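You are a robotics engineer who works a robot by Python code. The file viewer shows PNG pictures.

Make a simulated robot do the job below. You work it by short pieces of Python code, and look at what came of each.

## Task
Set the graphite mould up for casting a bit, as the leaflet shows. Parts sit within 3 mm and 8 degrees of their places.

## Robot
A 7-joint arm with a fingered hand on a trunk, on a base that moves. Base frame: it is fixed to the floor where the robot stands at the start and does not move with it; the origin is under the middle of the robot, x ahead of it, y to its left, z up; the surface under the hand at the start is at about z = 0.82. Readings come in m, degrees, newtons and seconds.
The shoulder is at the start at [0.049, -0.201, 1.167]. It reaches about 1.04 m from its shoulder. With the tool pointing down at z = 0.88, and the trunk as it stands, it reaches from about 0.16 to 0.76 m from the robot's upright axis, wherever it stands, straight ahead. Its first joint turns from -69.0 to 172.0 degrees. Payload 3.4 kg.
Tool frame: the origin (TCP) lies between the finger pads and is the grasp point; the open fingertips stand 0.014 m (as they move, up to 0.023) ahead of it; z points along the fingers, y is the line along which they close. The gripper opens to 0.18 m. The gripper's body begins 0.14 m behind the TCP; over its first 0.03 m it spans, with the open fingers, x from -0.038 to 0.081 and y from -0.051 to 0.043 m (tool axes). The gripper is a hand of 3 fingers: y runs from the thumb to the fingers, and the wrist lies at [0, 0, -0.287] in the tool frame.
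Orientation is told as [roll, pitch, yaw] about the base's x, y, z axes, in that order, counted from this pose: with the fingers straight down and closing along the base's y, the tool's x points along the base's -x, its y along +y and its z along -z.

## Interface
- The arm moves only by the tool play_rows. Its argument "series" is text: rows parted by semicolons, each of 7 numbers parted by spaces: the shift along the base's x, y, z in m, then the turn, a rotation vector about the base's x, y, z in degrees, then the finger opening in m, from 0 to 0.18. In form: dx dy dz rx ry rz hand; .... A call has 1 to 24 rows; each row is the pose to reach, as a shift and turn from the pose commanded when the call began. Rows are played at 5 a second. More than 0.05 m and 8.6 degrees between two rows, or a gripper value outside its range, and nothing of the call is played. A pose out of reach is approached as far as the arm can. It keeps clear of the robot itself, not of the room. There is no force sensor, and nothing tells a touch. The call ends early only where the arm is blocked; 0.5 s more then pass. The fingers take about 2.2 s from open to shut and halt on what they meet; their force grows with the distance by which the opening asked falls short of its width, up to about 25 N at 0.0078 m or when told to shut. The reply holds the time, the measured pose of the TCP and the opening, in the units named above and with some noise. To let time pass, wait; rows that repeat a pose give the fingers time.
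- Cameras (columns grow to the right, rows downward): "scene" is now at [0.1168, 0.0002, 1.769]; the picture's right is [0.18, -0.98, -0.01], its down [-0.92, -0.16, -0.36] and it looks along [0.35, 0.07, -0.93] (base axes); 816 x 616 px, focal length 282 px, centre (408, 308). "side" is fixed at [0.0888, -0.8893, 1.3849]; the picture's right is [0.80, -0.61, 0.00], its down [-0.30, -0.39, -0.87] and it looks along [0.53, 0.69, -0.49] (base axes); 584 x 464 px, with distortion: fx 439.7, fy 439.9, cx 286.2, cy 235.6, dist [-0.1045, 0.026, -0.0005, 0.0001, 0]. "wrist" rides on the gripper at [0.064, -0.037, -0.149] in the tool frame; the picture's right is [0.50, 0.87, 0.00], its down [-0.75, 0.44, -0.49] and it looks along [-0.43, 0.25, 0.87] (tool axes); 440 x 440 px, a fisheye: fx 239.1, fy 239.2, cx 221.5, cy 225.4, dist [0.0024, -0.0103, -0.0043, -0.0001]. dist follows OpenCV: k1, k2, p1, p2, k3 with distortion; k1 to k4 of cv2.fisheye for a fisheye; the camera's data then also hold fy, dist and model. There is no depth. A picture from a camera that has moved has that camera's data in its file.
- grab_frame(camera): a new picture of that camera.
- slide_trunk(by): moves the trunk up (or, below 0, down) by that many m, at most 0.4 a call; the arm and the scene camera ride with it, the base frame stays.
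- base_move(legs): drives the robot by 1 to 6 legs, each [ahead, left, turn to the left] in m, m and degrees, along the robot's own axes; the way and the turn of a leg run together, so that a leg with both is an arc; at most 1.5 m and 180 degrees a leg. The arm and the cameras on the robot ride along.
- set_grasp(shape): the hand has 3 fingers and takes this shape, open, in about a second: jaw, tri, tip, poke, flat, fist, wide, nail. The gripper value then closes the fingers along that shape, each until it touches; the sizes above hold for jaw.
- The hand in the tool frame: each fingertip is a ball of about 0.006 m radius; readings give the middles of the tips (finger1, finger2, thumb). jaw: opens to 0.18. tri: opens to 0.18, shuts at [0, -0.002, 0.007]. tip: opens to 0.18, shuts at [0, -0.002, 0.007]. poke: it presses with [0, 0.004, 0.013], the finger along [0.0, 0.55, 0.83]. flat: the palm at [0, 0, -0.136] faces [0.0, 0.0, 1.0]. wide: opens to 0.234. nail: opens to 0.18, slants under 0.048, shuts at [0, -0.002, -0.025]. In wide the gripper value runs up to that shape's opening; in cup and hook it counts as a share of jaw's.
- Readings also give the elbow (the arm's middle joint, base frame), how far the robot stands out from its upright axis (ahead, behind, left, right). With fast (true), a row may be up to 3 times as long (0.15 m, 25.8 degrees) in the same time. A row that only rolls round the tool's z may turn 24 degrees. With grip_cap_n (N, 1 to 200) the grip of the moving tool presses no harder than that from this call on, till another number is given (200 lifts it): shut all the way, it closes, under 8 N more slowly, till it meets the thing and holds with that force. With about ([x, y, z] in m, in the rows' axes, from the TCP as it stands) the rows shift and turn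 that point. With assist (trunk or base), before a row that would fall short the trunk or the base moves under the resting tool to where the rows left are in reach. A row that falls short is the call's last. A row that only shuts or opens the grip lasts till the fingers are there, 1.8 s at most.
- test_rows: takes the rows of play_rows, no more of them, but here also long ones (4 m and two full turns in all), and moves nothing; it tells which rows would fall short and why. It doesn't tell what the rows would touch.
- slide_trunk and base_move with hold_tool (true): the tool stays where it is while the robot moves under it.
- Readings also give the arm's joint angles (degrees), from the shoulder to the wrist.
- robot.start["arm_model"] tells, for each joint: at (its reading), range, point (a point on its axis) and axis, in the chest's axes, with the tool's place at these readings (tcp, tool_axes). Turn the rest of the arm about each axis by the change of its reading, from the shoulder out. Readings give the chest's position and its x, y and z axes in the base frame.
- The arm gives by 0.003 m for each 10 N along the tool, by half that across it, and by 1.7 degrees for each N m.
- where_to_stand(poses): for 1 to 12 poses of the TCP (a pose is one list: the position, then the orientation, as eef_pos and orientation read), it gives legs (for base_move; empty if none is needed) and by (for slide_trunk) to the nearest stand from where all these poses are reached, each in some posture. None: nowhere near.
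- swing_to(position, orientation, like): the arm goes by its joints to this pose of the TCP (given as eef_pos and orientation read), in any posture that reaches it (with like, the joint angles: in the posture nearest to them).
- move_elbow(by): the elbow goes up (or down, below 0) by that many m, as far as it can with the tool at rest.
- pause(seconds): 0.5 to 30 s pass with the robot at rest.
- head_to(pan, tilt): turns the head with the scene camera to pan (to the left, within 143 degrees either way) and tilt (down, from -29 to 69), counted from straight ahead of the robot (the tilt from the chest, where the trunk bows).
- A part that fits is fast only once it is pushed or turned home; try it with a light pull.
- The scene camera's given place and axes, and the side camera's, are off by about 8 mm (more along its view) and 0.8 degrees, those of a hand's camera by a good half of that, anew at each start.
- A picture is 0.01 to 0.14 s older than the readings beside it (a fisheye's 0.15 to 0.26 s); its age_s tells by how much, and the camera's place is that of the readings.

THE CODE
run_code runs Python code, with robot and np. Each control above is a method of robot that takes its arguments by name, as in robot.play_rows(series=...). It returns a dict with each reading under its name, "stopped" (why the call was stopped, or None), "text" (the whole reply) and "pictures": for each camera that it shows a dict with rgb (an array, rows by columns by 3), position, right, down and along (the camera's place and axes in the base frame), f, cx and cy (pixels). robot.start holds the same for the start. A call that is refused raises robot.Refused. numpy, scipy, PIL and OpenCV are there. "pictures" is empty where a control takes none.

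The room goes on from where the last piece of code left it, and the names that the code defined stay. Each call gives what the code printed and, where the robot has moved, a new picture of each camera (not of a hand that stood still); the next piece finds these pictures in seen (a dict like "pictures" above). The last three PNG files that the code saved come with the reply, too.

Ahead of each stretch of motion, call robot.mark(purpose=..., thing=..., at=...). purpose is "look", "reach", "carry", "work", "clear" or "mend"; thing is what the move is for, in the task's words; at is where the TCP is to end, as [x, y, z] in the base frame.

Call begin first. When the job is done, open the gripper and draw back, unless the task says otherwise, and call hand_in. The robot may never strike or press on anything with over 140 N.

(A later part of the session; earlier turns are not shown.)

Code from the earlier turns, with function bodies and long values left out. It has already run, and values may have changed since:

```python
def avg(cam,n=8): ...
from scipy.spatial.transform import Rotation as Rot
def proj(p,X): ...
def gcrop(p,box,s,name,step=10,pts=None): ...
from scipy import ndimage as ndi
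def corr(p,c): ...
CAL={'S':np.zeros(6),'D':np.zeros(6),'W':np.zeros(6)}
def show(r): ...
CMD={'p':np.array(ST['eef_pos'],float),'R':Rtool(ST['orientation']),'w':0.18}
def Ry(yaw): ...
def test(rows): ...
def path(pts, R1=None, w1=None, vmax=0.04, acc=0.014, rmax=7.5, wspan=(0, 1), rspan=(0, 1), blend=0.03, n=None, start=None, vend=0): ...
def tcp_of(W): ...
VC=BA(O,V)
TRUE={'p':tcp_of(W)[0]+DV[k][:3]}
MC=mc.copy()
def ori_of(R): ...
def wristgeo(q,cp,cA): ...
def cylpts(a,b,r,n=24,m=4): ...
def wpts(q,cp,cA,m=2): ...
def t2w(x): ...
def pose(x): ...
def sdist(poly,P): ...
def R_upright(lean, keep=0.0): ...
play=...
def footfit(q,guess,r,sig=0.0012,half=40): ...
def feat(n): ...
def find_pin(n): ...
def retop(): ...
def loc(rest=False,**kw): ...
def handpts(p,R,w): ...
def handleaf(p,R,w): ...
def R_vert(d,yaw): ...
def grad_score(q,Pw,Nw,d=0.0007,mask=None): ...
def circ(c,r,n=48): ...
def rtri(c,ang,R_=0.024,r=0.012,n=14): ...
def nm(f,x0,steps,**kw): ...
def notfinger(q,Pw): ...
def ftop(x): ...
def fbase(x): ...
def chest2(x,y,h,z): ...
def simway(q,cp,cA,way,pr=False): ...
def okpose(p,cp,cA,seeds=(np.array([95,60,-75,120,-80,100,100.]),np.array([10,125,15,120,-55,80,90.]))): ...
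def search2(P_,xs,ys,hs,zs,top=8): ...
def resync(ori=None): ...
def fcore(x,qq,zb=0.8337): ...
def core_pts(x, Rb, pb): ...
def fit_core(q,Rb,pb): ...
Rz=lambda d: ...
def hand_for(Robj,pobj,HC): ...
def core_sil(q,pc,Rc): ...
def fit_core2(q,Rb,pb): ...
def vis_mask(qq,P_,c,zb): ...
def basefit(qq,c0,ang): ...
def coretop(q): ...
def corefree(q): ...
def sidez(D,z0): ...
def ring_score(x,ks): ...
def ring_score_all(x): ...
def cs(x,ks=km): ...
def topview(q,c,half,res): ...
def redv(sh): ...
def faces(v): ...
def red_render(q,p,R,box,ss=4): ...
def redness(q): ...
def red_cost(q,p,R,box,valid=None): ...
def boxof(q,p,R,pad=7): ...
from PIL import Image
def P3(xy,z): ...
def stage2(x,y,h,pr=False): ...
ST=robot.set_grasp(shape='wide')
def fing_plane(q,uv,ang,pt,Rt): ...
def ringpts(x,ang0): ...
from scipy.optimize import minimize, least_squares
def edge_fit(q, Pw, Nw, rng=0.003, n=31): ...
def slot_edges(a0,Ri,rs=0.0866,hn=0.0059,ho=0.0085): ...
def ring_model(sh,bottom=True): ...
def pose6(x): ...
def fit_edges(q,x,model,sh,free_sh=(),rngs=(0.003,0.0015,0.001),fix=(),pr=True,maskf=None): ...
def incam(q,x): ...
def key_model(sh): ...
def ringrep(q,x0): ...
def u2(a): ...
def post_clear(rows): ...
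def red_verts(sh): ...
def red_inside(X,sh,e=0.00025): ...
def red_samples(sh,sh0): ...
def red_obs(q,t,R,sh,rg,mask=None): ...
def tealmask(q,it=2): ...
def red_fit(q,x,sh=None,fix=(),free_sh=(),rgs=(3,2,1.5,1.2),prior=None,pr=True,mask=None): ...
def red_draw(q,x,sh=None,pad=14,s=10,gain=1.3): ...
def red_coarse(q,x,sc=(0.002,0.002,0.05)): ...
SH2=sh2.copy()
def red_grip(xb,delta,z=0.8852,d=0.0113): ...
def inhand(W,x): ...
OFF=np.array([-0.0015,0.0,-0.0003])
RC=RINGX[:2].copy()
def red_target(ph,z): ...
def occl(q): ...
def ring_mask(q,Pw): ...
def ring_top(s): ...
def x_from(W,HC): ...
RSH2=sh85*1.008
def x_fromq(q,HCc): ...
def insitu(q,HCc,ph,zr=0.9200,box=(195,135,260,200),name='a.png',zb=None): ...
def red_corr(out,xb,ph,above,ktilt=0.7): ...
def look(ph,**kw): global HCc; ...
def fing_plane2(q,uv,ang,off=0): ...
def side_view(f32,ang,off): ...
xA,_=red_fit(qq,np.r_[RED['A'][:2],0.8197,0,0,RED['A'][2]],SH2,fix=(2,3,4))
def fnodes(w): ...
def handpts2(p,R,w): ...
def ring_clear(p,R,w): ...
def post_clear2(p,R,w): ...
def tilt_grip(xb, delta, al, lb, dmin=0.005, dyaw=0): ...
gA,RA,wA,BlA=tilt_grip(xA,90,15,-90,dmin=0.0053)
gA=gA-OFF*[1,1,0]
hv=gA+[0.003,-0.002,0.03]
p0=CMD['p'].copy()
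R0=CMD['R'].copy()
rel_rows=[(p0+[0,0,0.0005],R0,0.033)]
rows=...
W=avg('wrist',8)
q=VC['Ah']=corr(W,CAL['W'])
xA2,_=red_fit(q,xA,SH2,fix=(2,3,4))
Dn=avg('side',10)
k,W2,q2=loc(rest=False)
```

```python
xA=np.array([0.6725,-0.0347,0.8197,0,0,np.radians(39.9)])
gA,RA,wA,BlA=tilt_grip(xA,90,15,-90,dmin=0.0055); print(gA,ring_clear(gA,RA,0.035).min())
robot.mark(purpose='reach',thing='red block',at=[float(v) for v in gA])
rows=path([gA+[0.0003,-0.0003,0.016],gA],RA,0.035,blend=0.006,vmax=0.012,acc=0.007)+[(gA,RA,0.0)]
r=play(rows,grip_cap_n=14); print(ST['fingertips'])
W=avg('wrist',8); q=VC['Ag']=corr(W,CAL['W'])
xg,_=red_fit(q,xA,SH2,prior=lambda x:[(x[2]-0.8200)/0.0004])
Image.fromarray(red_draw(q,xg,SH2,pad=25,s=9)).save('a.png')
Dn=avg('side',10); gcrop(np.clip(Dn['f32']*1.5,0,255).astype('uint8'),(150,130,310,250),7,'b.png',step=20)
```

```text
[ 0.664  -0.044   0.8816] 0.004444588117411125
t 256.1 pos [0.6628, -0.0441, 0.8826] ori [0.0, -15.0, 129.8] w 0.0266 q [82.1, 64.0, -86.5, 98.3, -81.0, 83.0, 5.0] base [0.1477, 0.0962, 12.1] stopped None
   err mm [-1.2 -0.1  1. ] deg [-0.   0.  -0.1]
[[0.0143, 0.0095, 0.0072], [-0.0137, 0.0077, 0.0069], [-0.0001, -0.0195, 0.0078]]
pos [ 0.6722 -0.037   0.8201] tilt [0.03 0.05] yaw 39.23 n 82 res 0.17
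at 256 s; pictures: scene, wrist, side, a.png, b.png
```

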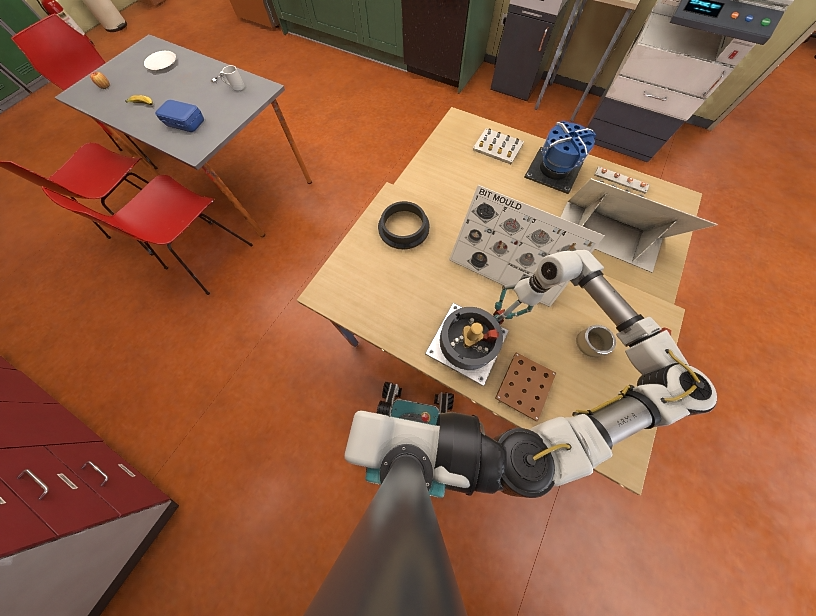

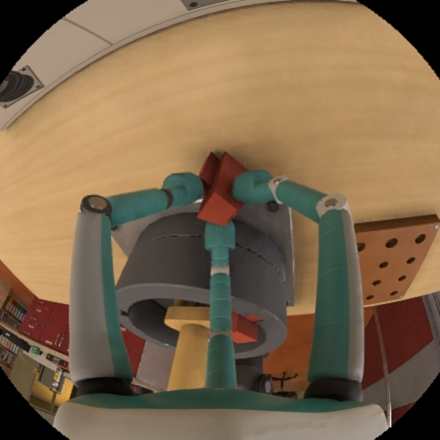

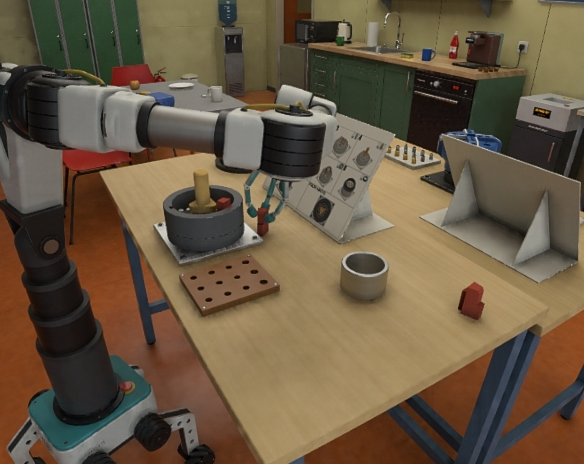

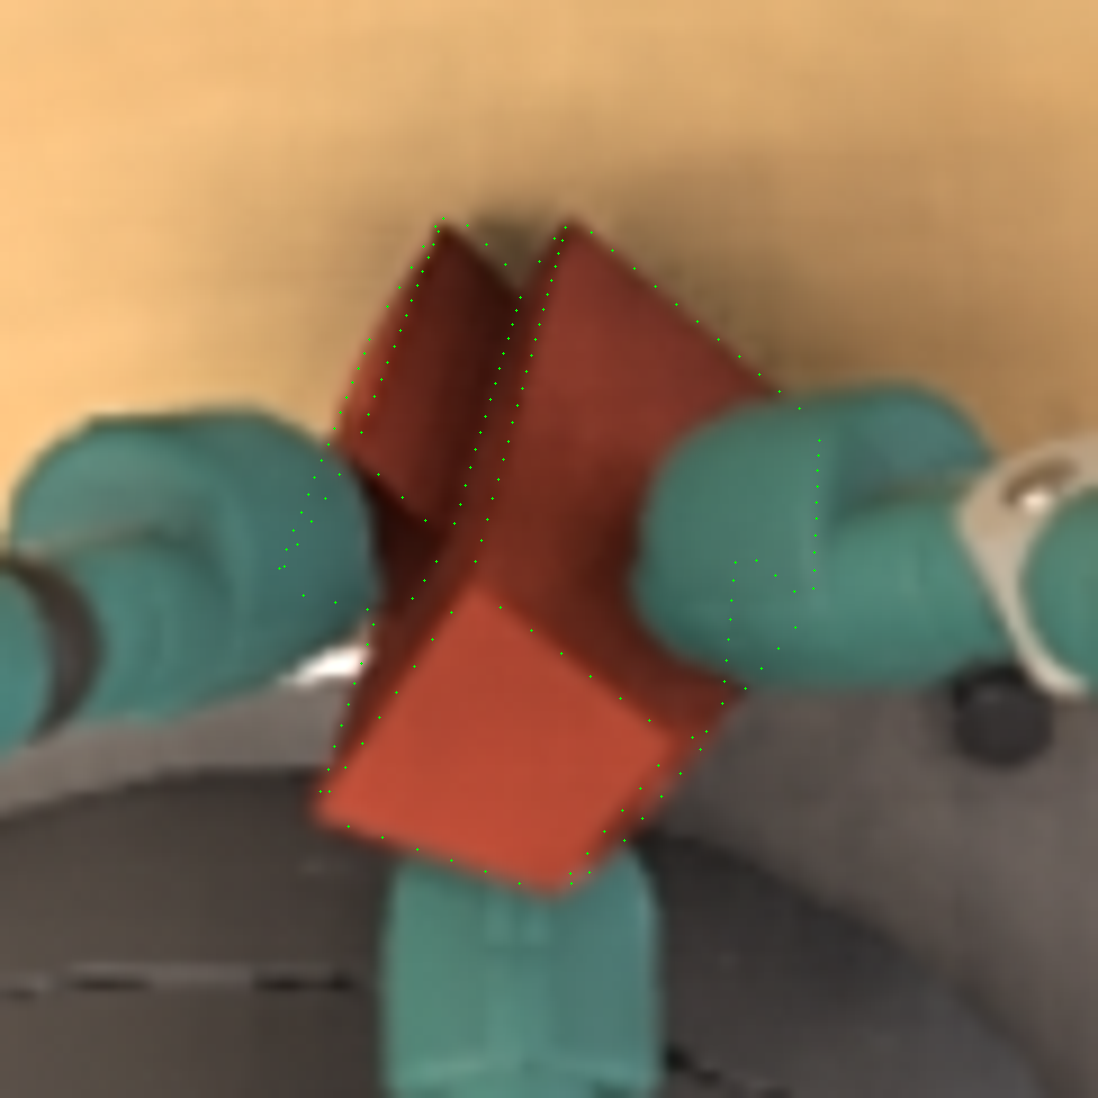

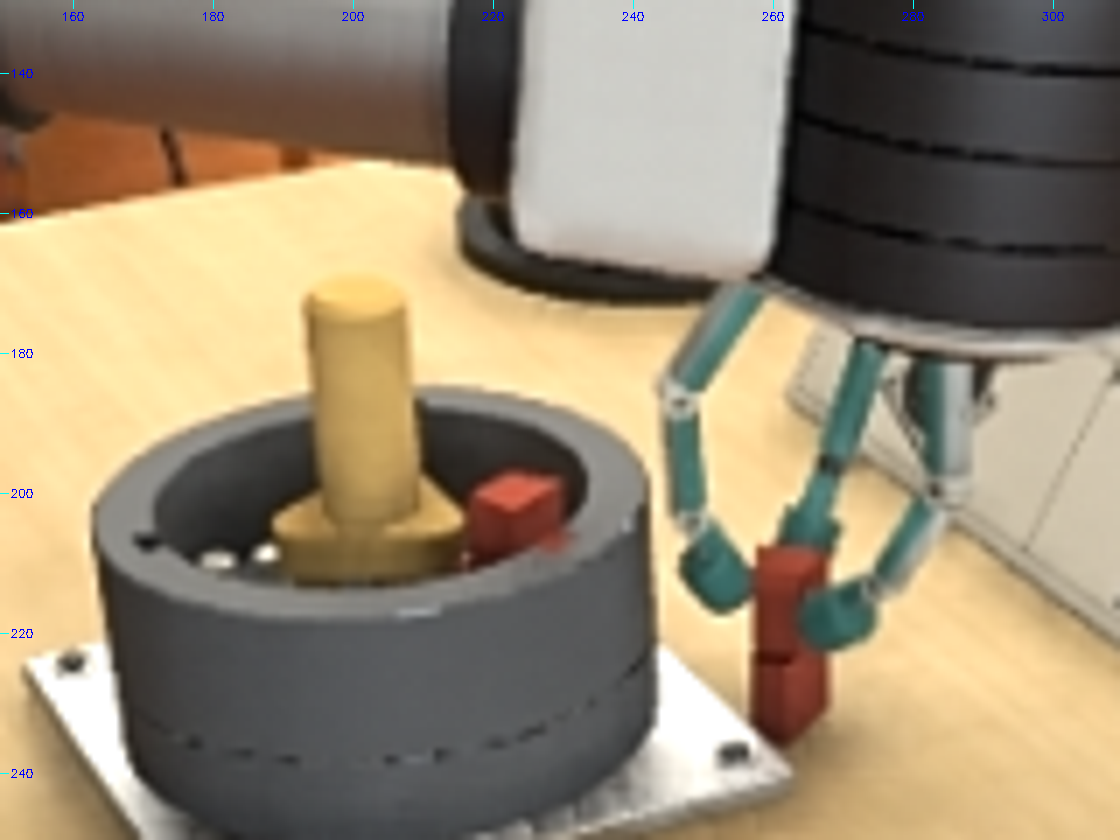

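```python
HC=inhand(W,xg); HCc=incam(q,xg); ph=53.0; RC=np.array([0.5345,0.0321]); R0S=0.0756
OFF=np.array([-0.0006,0.0007,0.0003])
pt_,Rt_=red_target(ph,0.928); ph_,Rh_=hand_for(Rt_,pt_,HC); ph_=ph_-OFF; print(ph_,ori_of(Rh_))
robot.mark(purpose='carry',thing='red block',at=[float(ph_[0]),float(ph_[1]),0.933])
p0=CMD['p']
rows=path([p0+[0.002,-0.001,0.128],P3((0.625,0.055),1.012),P3(ph_,1.012),ph_],Rh_,blend=[0.03,0.05,0.018],vmax=0.028,acc=0.009,rspan=(0.3,0.85))
print(len(rows),min(post_clear2(p_,R_,0.025) for p_,R_,w_ in rows),min(ring_clear(p_,R_,0.025).min() for p_,R_,w_ in rows),min(handleaf(*r_) for r_ in rows)); test(rows)
Vb=np.array(list(red_verts(SH2).values()))
def blockclear(rows):
    o=[]
    for p_,R_,w_ in rows:
        X=p_+(HC[0]+Vb@HC[1].T)@R_.T; o.append((round(float(np.linalg.norm(X[:,:2]-RC,axis=1).min()),3),round(float(X[:,2].min()),3)))
    return o
print(blockclear(rows))
r=play(rows); print(ST['fingertips'])
qq,xr,xb,out=look(ph,box=(180,125,260,205))
```

```text
[0.5751 0.0828 0.9888] [0.09538188294606208, -14.884290896130207, 143.37793143751637]
15 0.025588664875775807 0.007847828397341567 0.10215232642633237
every row is in reach
fingertips at the last pose, as now bent (base frame): [[0.58, 0.068, 0.978], [0.558, 0.086, 0.986], [0.585, 0.1, 0.982]]
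[(0.136, 0.825), (0.136, 0.837), (0.136, 0.859), (0.137, 0.885), (0.137, 0.911), (0.134, 0.937), (0.116, 0.949), (0.097, 0.95), (0.08, 0.95), (0.065, 0.951), (0.051, 0.951), (0.043, 0.95), (0.042, 0.94), (0.042, 0.931), (0.042, 0.928)]
t 259.7 pos [0.574, 0.0831, 0.9895] ori [0.2, -15.2, 143.3] w 0.0262 q [90.8, 49.7, -82.7, 109.4, -75.1, 91.3, 19.2] base [0.1477, 0.0961, 12.1] stopped None
   err mm [-1.1  0.3  0.7] deg [ 0.11  0.31 -0.05]
[[0.0143, 0.0095, 0.0072], [-0.0137, 0.0069, 0.0065], [0.0003, -0.0192, 0.007]]
W92 n 10 med res 0.05 bad [] tcp [0.5744 0.0834 0.9896] -cmd [-0.7  0.5  0.8] -read [0.4 0.3 0.1] rot [ 0.12  0.62 -0.13]
pos [0.535  0.0323 0.92  ] tilt [0. 0.] yaw 293.48 sh [0.0992 0.078  0.0541 0.087  0.0061 0.0088] res [0.19, 0.3, None, 0.59] 121
pos [0.5766 0.0941 0.9285] tilt [2.28 2.79] yaw 54.44 n 51 res 0.32 
rib: radial 74.4 tangential 3.6 mm, above ring 8.5, yaw 1.03, tilt (x,y) [2.28 2.79]
incam [-0.0038 -0.0582  0.2133] [-0.0051 -0.0562  0.2153]
at 260 s; pictures: scene, wrist, side, a.png
```

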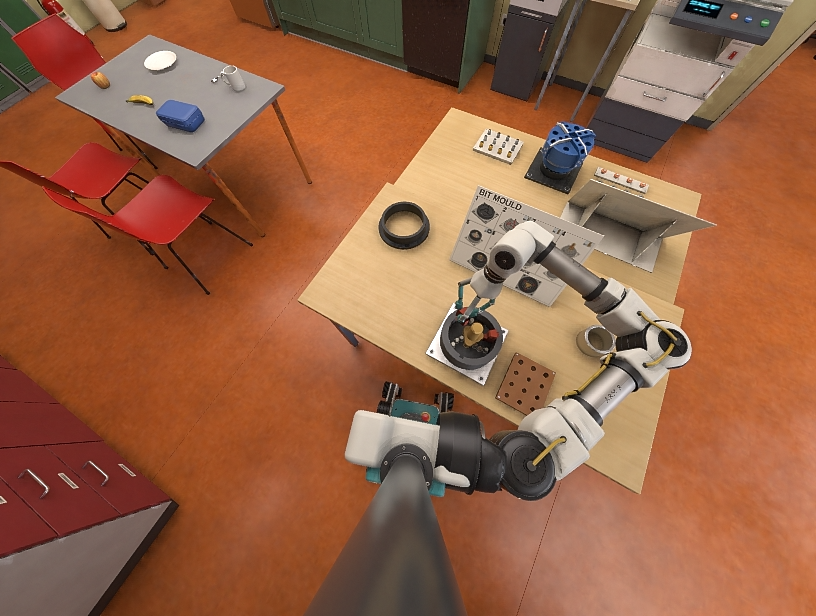

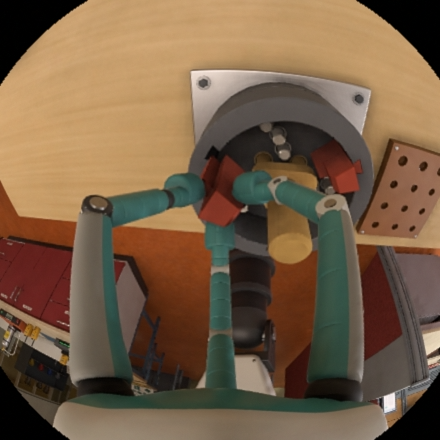

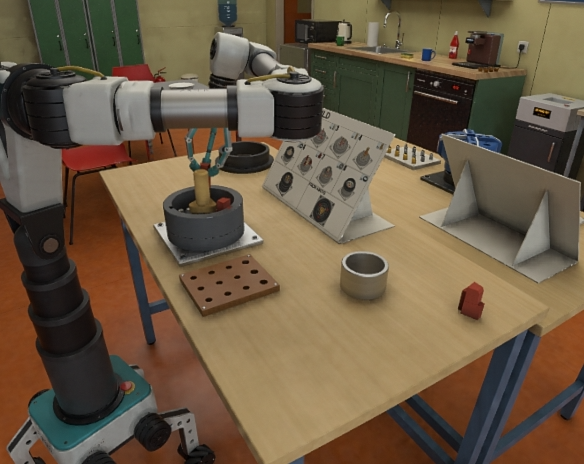

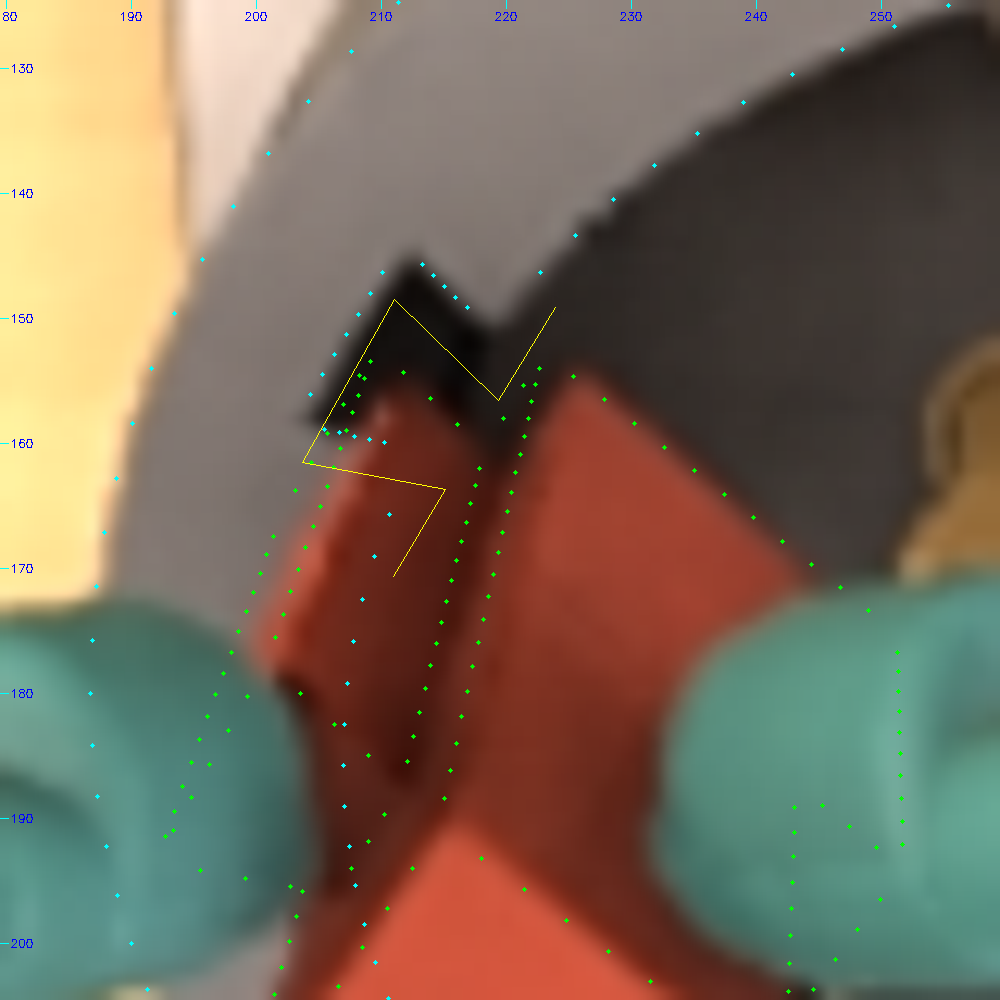

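```python
GC=np.array([-0.0115,0,0.056])
def red_refit(q,x0,pr=True,sc=(0.0006,0.0006,0.04,0.04,0.02)):
    t0,R0=pose6(x0); g0=t0+R0@GC; box=boxof(q,t0,R0,pad=10); valid=~tealmask(q,2)
    def mk(z):
        x=np.r_[0,0,0,z[2:5]]; R=pose6(x)[1]; x[:3]=g0+[z[0],z[1],0]-R@GC; return x
    f=lambda z:red_cost(q,*pose6(mk(z)),box,valid)+((z[0]/0.002)**2+(z[1]/0.002)**2)
    z0=np.r_[0,0,x0[3:6]]
    for _ in range(2): z0=minimize(f,z0,method='Nelder-Mead',options=dict(initial_simplex=np.vstack([z0,z0+np.diag(sc)]),xatol=2e-4,fatol=0.02)).x
    x1=mk(z0)
    if pr: print('sil',x1[:3].round(4),np.degrees(x1[3:]).round(2))
    pri=lambda x:[((lambda t,R:t+R@GC)(*pose6(x))[2]-g0[2])/0.0005]
    return red_fit(q,x1,SH2,rgs=(1.8,1.3,1.2,1.2),prior=pri,pr=pr)[0]
x1=red_refit(qq,x_fromq(qq,HCc)); HCc=incam(qq,x1)
xr,xb,out=insitu(qq,HCc,ph,box=(180,125,280,235))
```

```text
sil [0.5747 0.0923 0.9283] [ 0.48  4.27 54.94]
pos [0.5752 0.0924 0.9285] tilt [1.01 4.5 ] yaw 51.79 n 86 res 0.18 
pos [0.535  0.0323 0.92  ] tilt [0. 0.] yaw 293.48 sh [0.0992 0.078  0.0541 0.087  0.0061 0.0088] res [0.19, 0.3, None, 0.59] 121
pos [0.5752 0.0923 0.9287] tilt [1.   4.54] yaw 51.8 n 86 res 0.18 
rib: radial 72.1 tangential 3.3 mm, above ring 8.7, yaw -1.61, tilt (x,y) [1.   4.54]
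at 260 s; pictures: a.png
```

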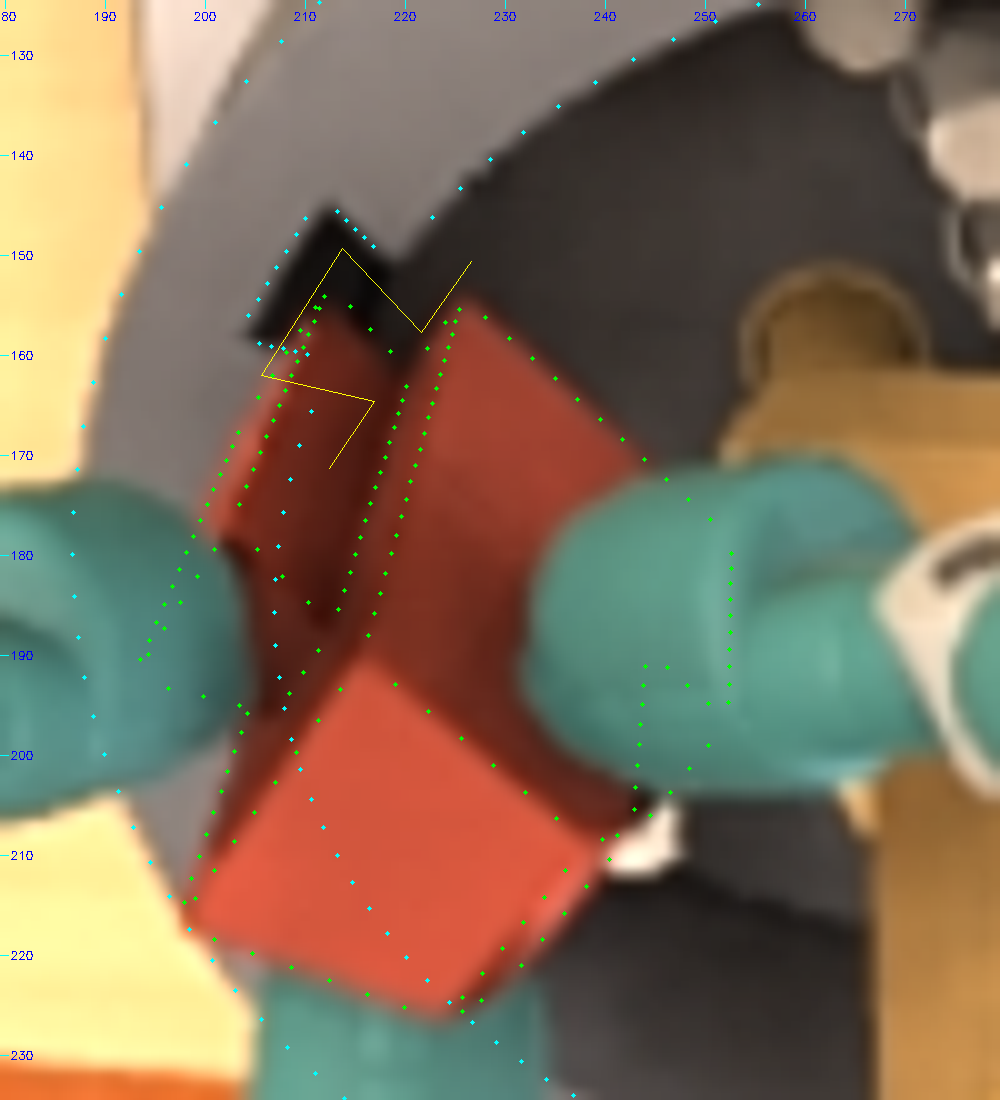

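```python
xBs,_=red_fit(qq,np.r_[RC+0.0756*u2(293.07),0.87,0,0,np.radians(293.07)],SH2,fix=(3,4),rgs=(2,1.3,1.2),mask=tealmask(qq)|~ndi.binary_dilation(redness(qq)>.5,iterations=2)); print('B',np.linalg.norm(xBs[:2]-xr[:2]),xBs[2])
HCc=incam(qq,xb); HC=(TRUE['R'].T@(xb[:3]-TRUE['pp']),TRUE['R'].T@pose6(xb)[1])
p1,R1=red_corr(out,xb,ph,4.0,ktilt=0.95); print(p1-CMD['p'],ori_of(R1))
robot.mark(purpose='carry',thing='red block',at=[float(p1[0]),float(p1[1]),0.933])
r=play(path([p1],R1,n=4)); print(ST['fingertips'])
def look(ph,**kw):
    global HCc,HC
    Wn=avg('wrist',10); k,W2,q2=loc(rest=True); qq=dict(q2,f32=Wn['f32']); qq.pop('fm',None)
    x0=x_fromq(qq,HCc); g0=(lambda t,R:t+R@GC)(*pose6(x0))
    x1=red_fit(qq,x0,SH2,rgs=(2.2,1.6,1.2,1.2),prior=lambda x:[((lambda t,R:t+R@GC)(*pose6(x))[2]-g0[2])/0.0005],pr=False)[0]
    xr,xb,out=insitu(qq,incam(qq,x1),ph,**kw); new=incam(qq,xb); print('incam',HCc[0],new[0],'turned',np.degrees(Rot.from_matrix(new[1]@HCc[1].T).as_rotvec()).round(2)); return qq,xr,xb,out
qq,xr,xb,out=look(ph,box=(185,135,255,205))
```

```text
pos [ 0.5668 -0.036   0.8759] tilt [0. 0.] yaw 292.2 n 79 res 0.3 
B 0.07534664651768273 0.8759124139557102
[ 0.0005  0.0016 -0.005 ] [-1.6907900047556959, -10.82239332069413, 145.3105433539843]
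t 260.9 pos [0.5756, 0.0855, 0.9837] ori [-1.7, -11.2, 145.2] w 0.0263 q [91.5, 49.3, -82.9, 112.2, -78.8, 90.6, 20.6] base [0.1477, 0.0962, 12.1] stopped None
   err mm [-0.   1.1 -0.1] deg [ 0.22  0.31 -0.11]
[[0.0147, 0.0078, 0.0045], [-0.0137, 0.0069, 0.0065], [0.0003, -0.0192, 0.007]]
W93 n 10 med res 0.05 bad [] tcp [0.575  0.0854 0.9838] -cmd [-0.7  0.9 -0. ] -read [-0.6 -0.1  0.1] rot [ 0.35  1.48 -0.36]
pos [0.5349 0.0326 0.9203] tilt [0. 0.] yaw 293.32 sh [0.0992 0.078  0.0541 0.087  0.0061 0.0088] res [0.16, 0.23, None, 0.13] 125
pos [0.5792 0.0932 0.9229] tilt [-0.46  1.16] yaw 53.71 n 68 res 0.15 
rib: radial 75.0 tangential 0.8 mm, above ring 2.6, yaw 0.46, tilt (x,y) [-0.46  1.16]
incam [-0.0031 -0.0551  0.2158] [-0.0027 -0.055   0.2158] turned [-0.06  0.91 -0.02]
at 261 s; pictures: scene, wrist, side, a.png
```

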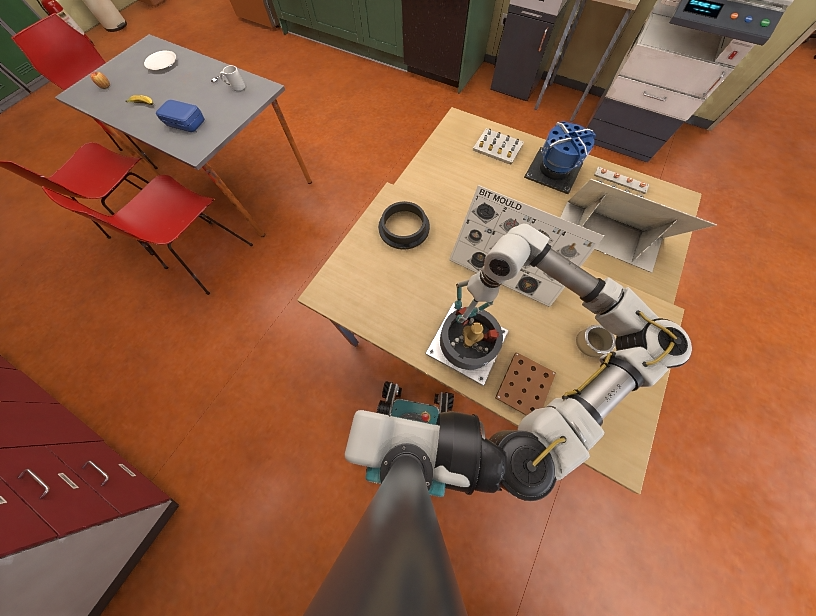

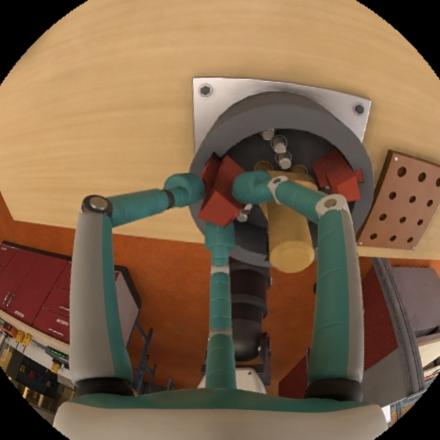

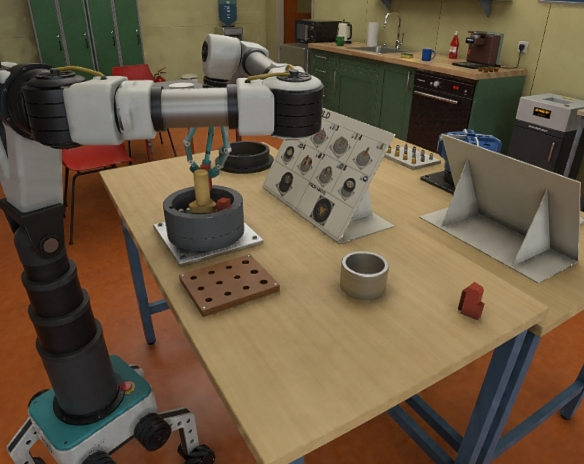

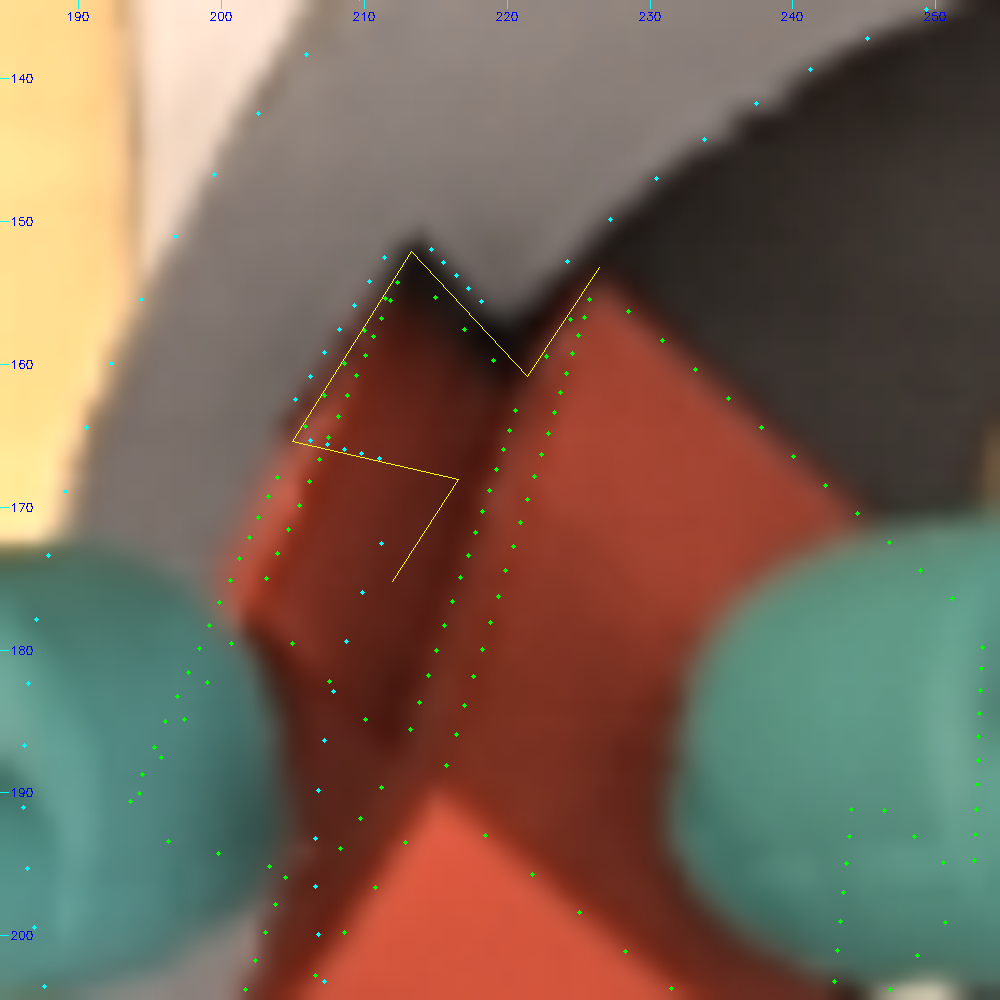

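```python
ST=robot.pause(seconds=0.5); show(ST)
qq,xr,xb,out=look(ph,box=(185,135,255,205))
mB=tealmask(qq)|~ndi.binary_dilation(redness(qq)>.5,iterations=2)
for z0 in (0.87,):
    xBs,_=red_fit(qq,np.r_[RC+0.0756*u2(293.07),z0,0,0,np.radians(293.07)],SH2,fix=(3,4),rgs=(2,1.3,1.2),mask=mB)
    xBf,_=red_fit(qq,np.r_[RC+0.0756*u2(293.07),z0,0,0,np.radians(293.07)],SH2,fix=(2,3,4),rgs=(2,1.3,1.2),mask=mB)
Image.fromarray(np.hstack([red_draw(qq,xBs,SH2,s=9)[:620,:620],red_draw(qq,xBf,SH2,s=9)[:620,:620]])).save('b.png')
Dn=avg('side',12); Dq=dict(VC['D0'],f32=Dn['f32']); V_=red_verts(SH2); tB,RB_=np.r_[RC+0.0756*u2(293.07),0.87],Rz(293.07)
Pt,_=circ([RC[0],RC[1],0.92],0.0992,90); Pi,_=circ([RC[0],RC[1],0.92],0.078,90)
gcrop(np.clip(Dn['f32']*1.6,0,255).astype('uint8'),(200,180,250,225),22,'c.png',step=10,pts=proj(Dq,np.r_[tB+np.array([V_[k] for k in ('TO+','TO-','TI+','TI-','RT+','RT-','RN+','RN-')])@RB_.T,Pt,Pi]))
```

```text
t 261.4 pos [0.5756, 0.0857, 0.9836] ori [-1.7, -11.2, 145.1] w 0.0263 q [91.5, 49.3, -82.9, 112.2, -78.9, 90.6, 20.6] base [0.1477, 0.0962, 12.1] stopped None
W94 n 10 med res 0.05 bad [] tcp [0.5755 0.0851 0.9835] -cmd [-0.1  0.6 -0.3] -read [-0.1 -0.6 -0.1] rot [ 0.34  0.59 -0.37]
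pos [0.5351 0.0323 0.9207] tilt [0. 0.] yaw 293.27 sh [0.0992 0.078  0.0541 0.087  0.0061 0.0088] res [0.15, 0.31, None, 0.1] 118
pos [0.581  0.0928 0.9227] tilt [-0.48  0.1 ] yaw 53.12 n 78 res 0.2 
rib: radial 75.9 tangential -0.5 mm, above ring 2.0, yaw -0.09, tilt (x,y) [-0.48  0.1 ]
incam [-0.0031 -0.0551  0.2158] [-0.0027 -0.0552  0.2156] turned [0.18 0.56 0.39]
pos [ 0.5652 -0.0367  0.8735] tilt [0. 0.] yaw 293.84 n 59 res 0.21 
pos [ 0.5634 -0.0381  0.87  ] tilt [0. 0.] yaw 293.68 n 66 res 0.11
at 261 s; pictures: scene, wrist, side, a.png, b.png, c.png
```

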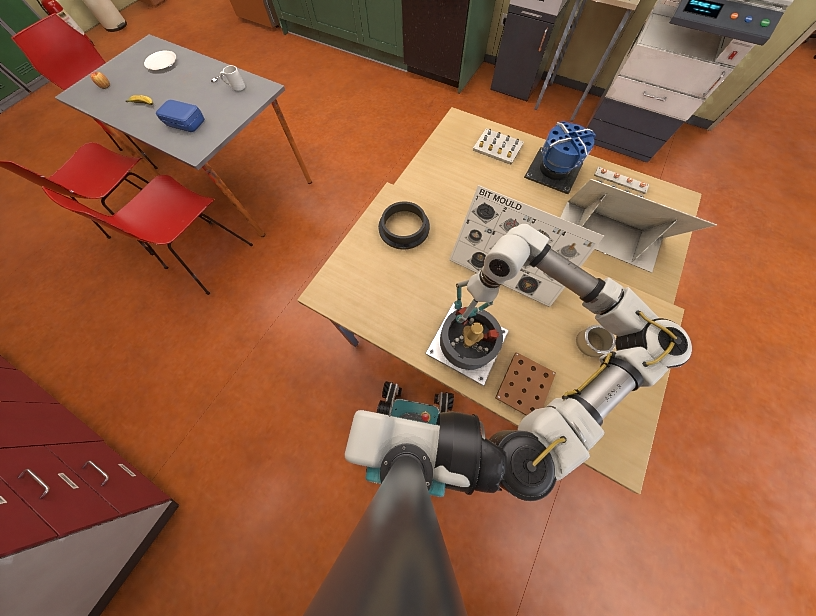

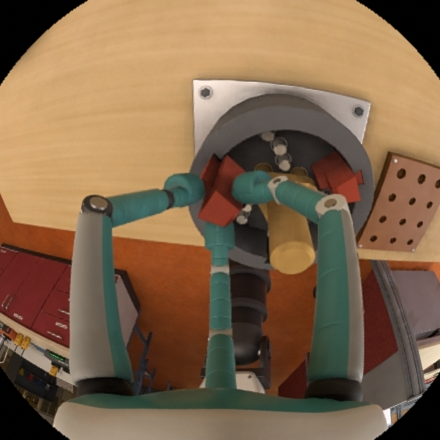

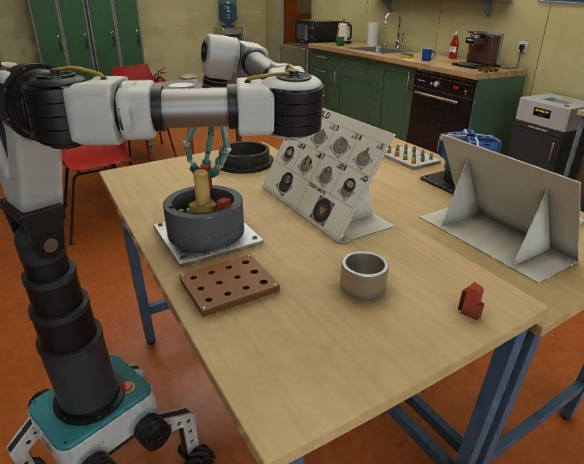

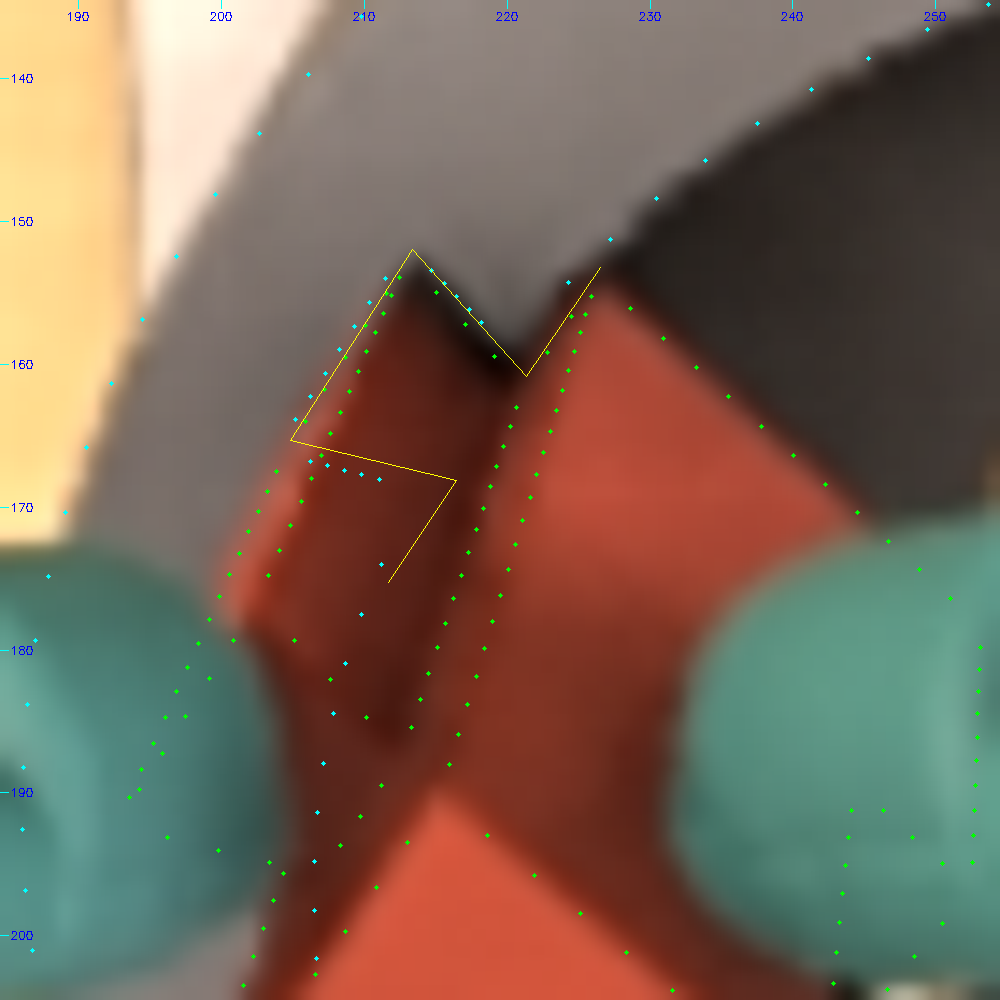

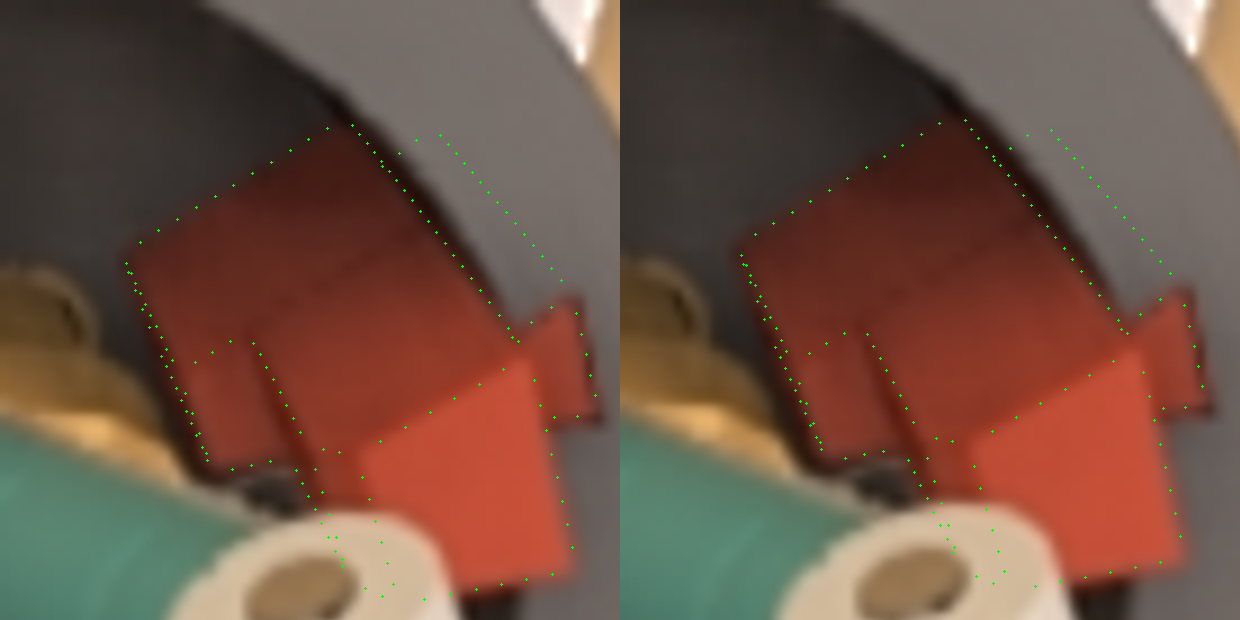

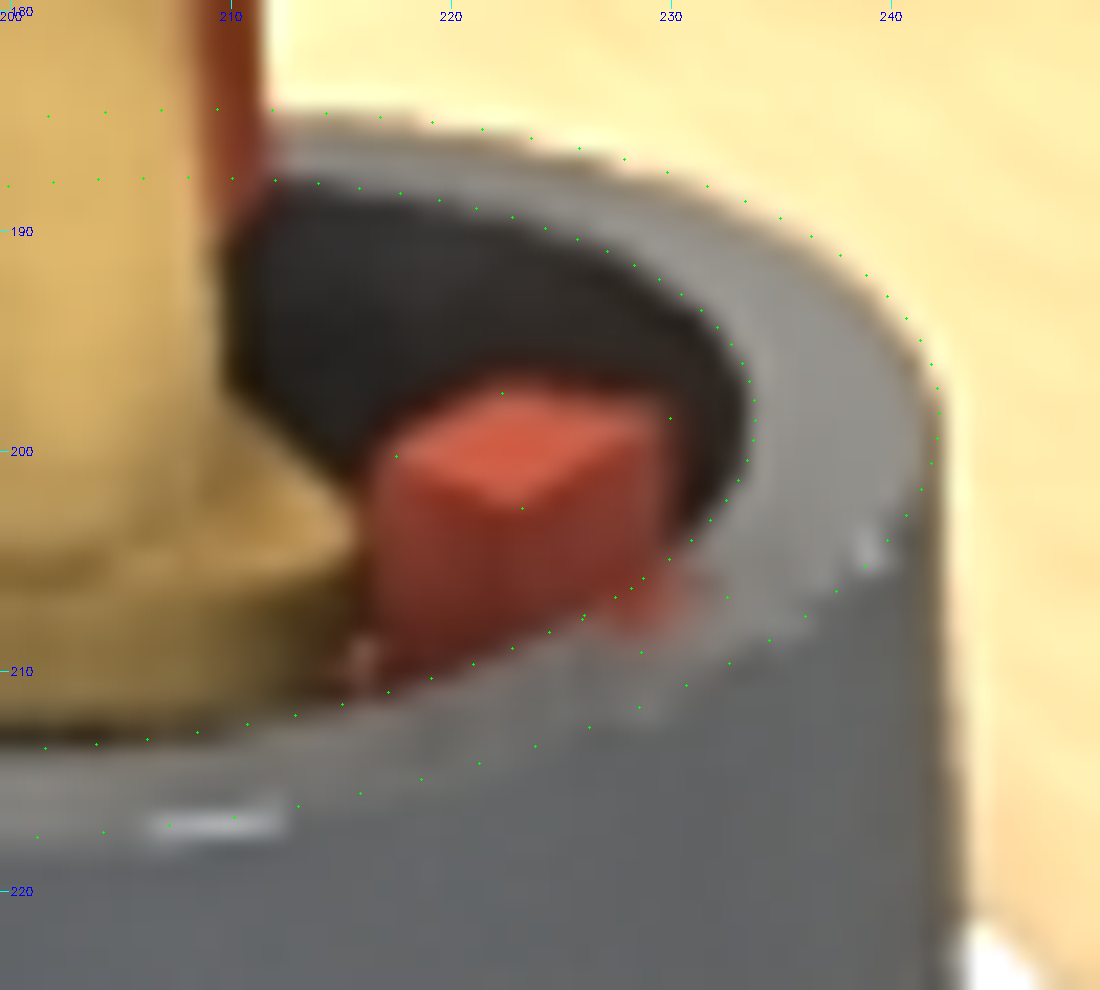

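```python
HCc=incam(qq,xb)
d=np.r_[(-0.35*u2(ph)+0.65*u2(ph+90))/1000,0]; R1=CMD['R']; p0=CMD['p']+d
robot.mark(purpose='carry',thing='red block',at=[float(p0[0]),float(p0[1]),0.932])
rows=[(p0+[0,0,z],R1,0.0) for z in (-0.0003,-0.0015,-0.0035,-0.006,-0.0075,-0.008)]
r=play(rows); print(ST['fingertips'])
qq,xr,xb,out=look(ph,box=(185,135,255,205))
```

```text
t 262.7 pos [0.5752, 0.0837, 0.9763] ori [-1.7, -11.2, 145.1] w 0.0267 q [90.8, 49.4, -83.2, 112.5, -79.6, 90.0, 20.6] base [0.1477, 0.0962, 12.1] stopped None
   err mm [ 0.3 -0.8  0.5] deg [ 0.22  0.3  -0.21]
[[0.0149, 0.009, 0.0053], [-0.0144, 0.0062, 0.0071], [0.0011, -0.0187, 0.0055]]
W95 n 10 med res 0.09 bad [] tcp [0.5744 0.0853 0.9764] -cmd [-0.4  0.8  0.6] -read [-0.8  1.6  0.1] rot [ 0.14  0.6  -0.38]
pos [0.5349 0.0325 0.9195] tilt [0. 0.] yaw 293.4 sh [0.0992 0.078  0.0541 0.087  0.0061 0.0088] res [0.17, 0.34, None, 0.14] 117
pos [0.5801 0.0926 0.9157] tilt [-0.95 -0.27] yaw 53.32 n 73 res 0.22 
rib: radial 75.2 tangential -0.4 mm, above ring -3.8, yaw -0.01, tilt (x,y) [-0.95 -0.27]
incam [-0.0027 -0.0552  0.2156] [-0.0025 -0.0554  0.2153] turned [ 0.38  0.33 -0.06]
at 263 s; pictures: scene, wrist, side, a.png
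```

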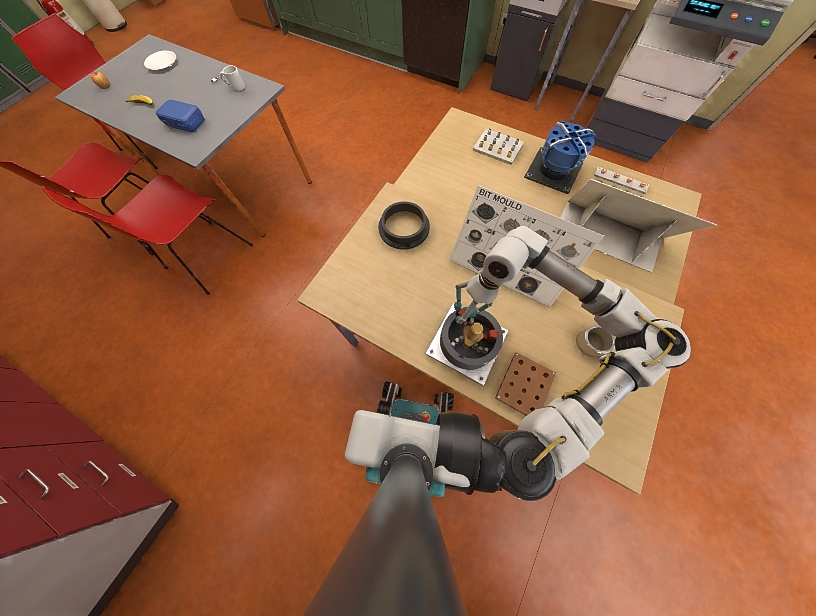

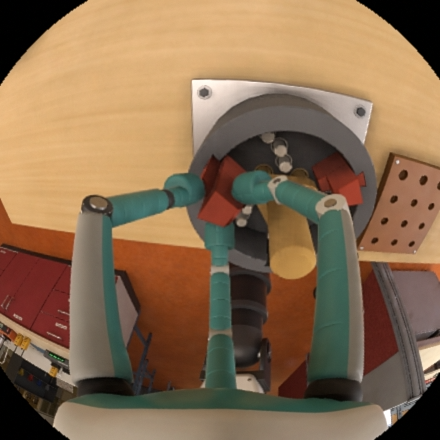

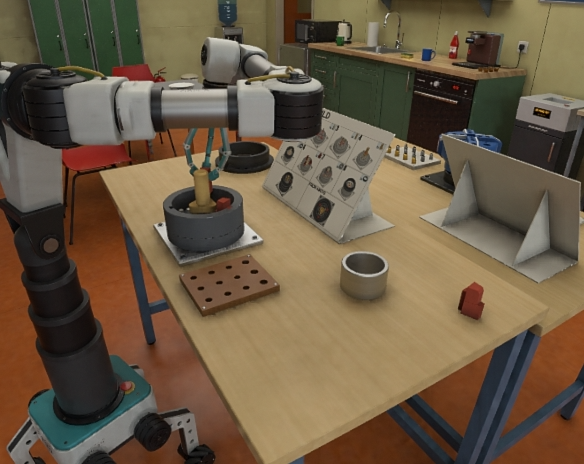

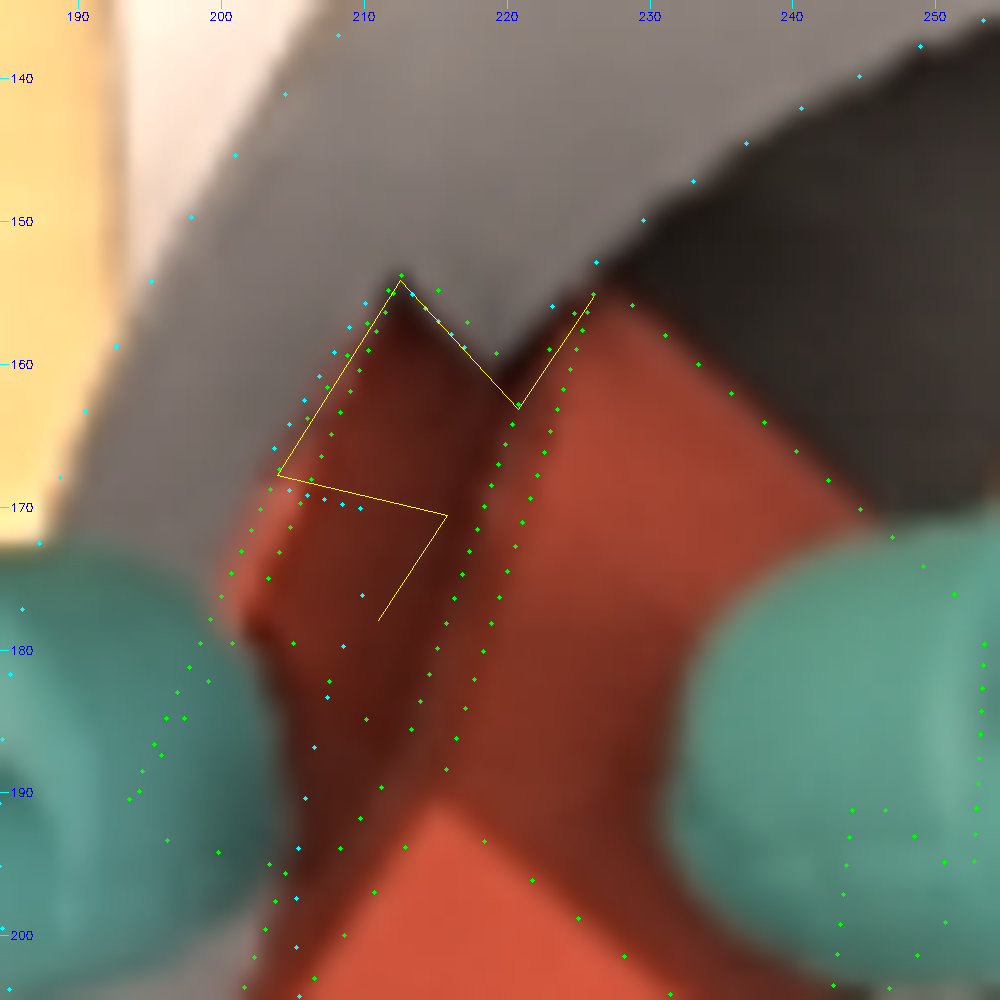

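```python
p0=CMD['p']+[0.0001,-0.0003,0]; R1=Rot.from_rotvec(np.radians([0.5,0,0])).as_matrix()@CMD['R']
robot.mark(purpose='carry',thing='red block',at=[float(p0[0]),float(p0[1]),0.931])
rows=path([P3(p0,0.9305)],R1,vmax=0.008,acc=0.003,rspan=(0,0.5)); print(min(post_clear2(p_,R_,0.034) for p_,R_,w_ in rows),ring_clear(rows[-1][0],R1,0.034).min())
r=play(rows); print(ST['fingertips'])
Wn=avg('wrist',8); q=corr(Wn,CAL['W']); x_=red_fit(q,x_fromq(q,HCc),SH2,rgs=(1.5,1.2),prior=lambda x:[(x[2]-0.8703)/0.0005])[0]; print(incam(q,x_)[0],HCc[0])
gcrop(np.clip(Wn['f32']*1.6,0,255).astype('uint8'),(150,100,390,290),5,'b.png',step=20)
```

```text
0.02341929976486149 -0.0018225364428477164
t 265.0 pos [0.576, 0.0837, 0.933] ori [-2.0, -11.2, 145.0] w 0.0275 q [86.8, 49.9, -84.8, 112.7, -83.8, 86.4, 19.6] base [0.1478, 0.0961, 12.1] stopped None
   err mm [ 1.  -0.5  2.5] deg [-0.04  0.14 -0.37]
[[0.0149, 0.009, 0.0053], [-0.0134, 0.0073, 0.0072], [-0.0001, -0.0182, 0.0062]]
pos [0.5807 0.0904 0.8703] tilt [-1.64  1.69] yaw 52.56 n 30 res 0.26 
[-0.0015 -0.0544  0.2181] [-0.0027 -0.0552  0.2156]
at 265 s; pictures: scene, wrist, side, b.png
```

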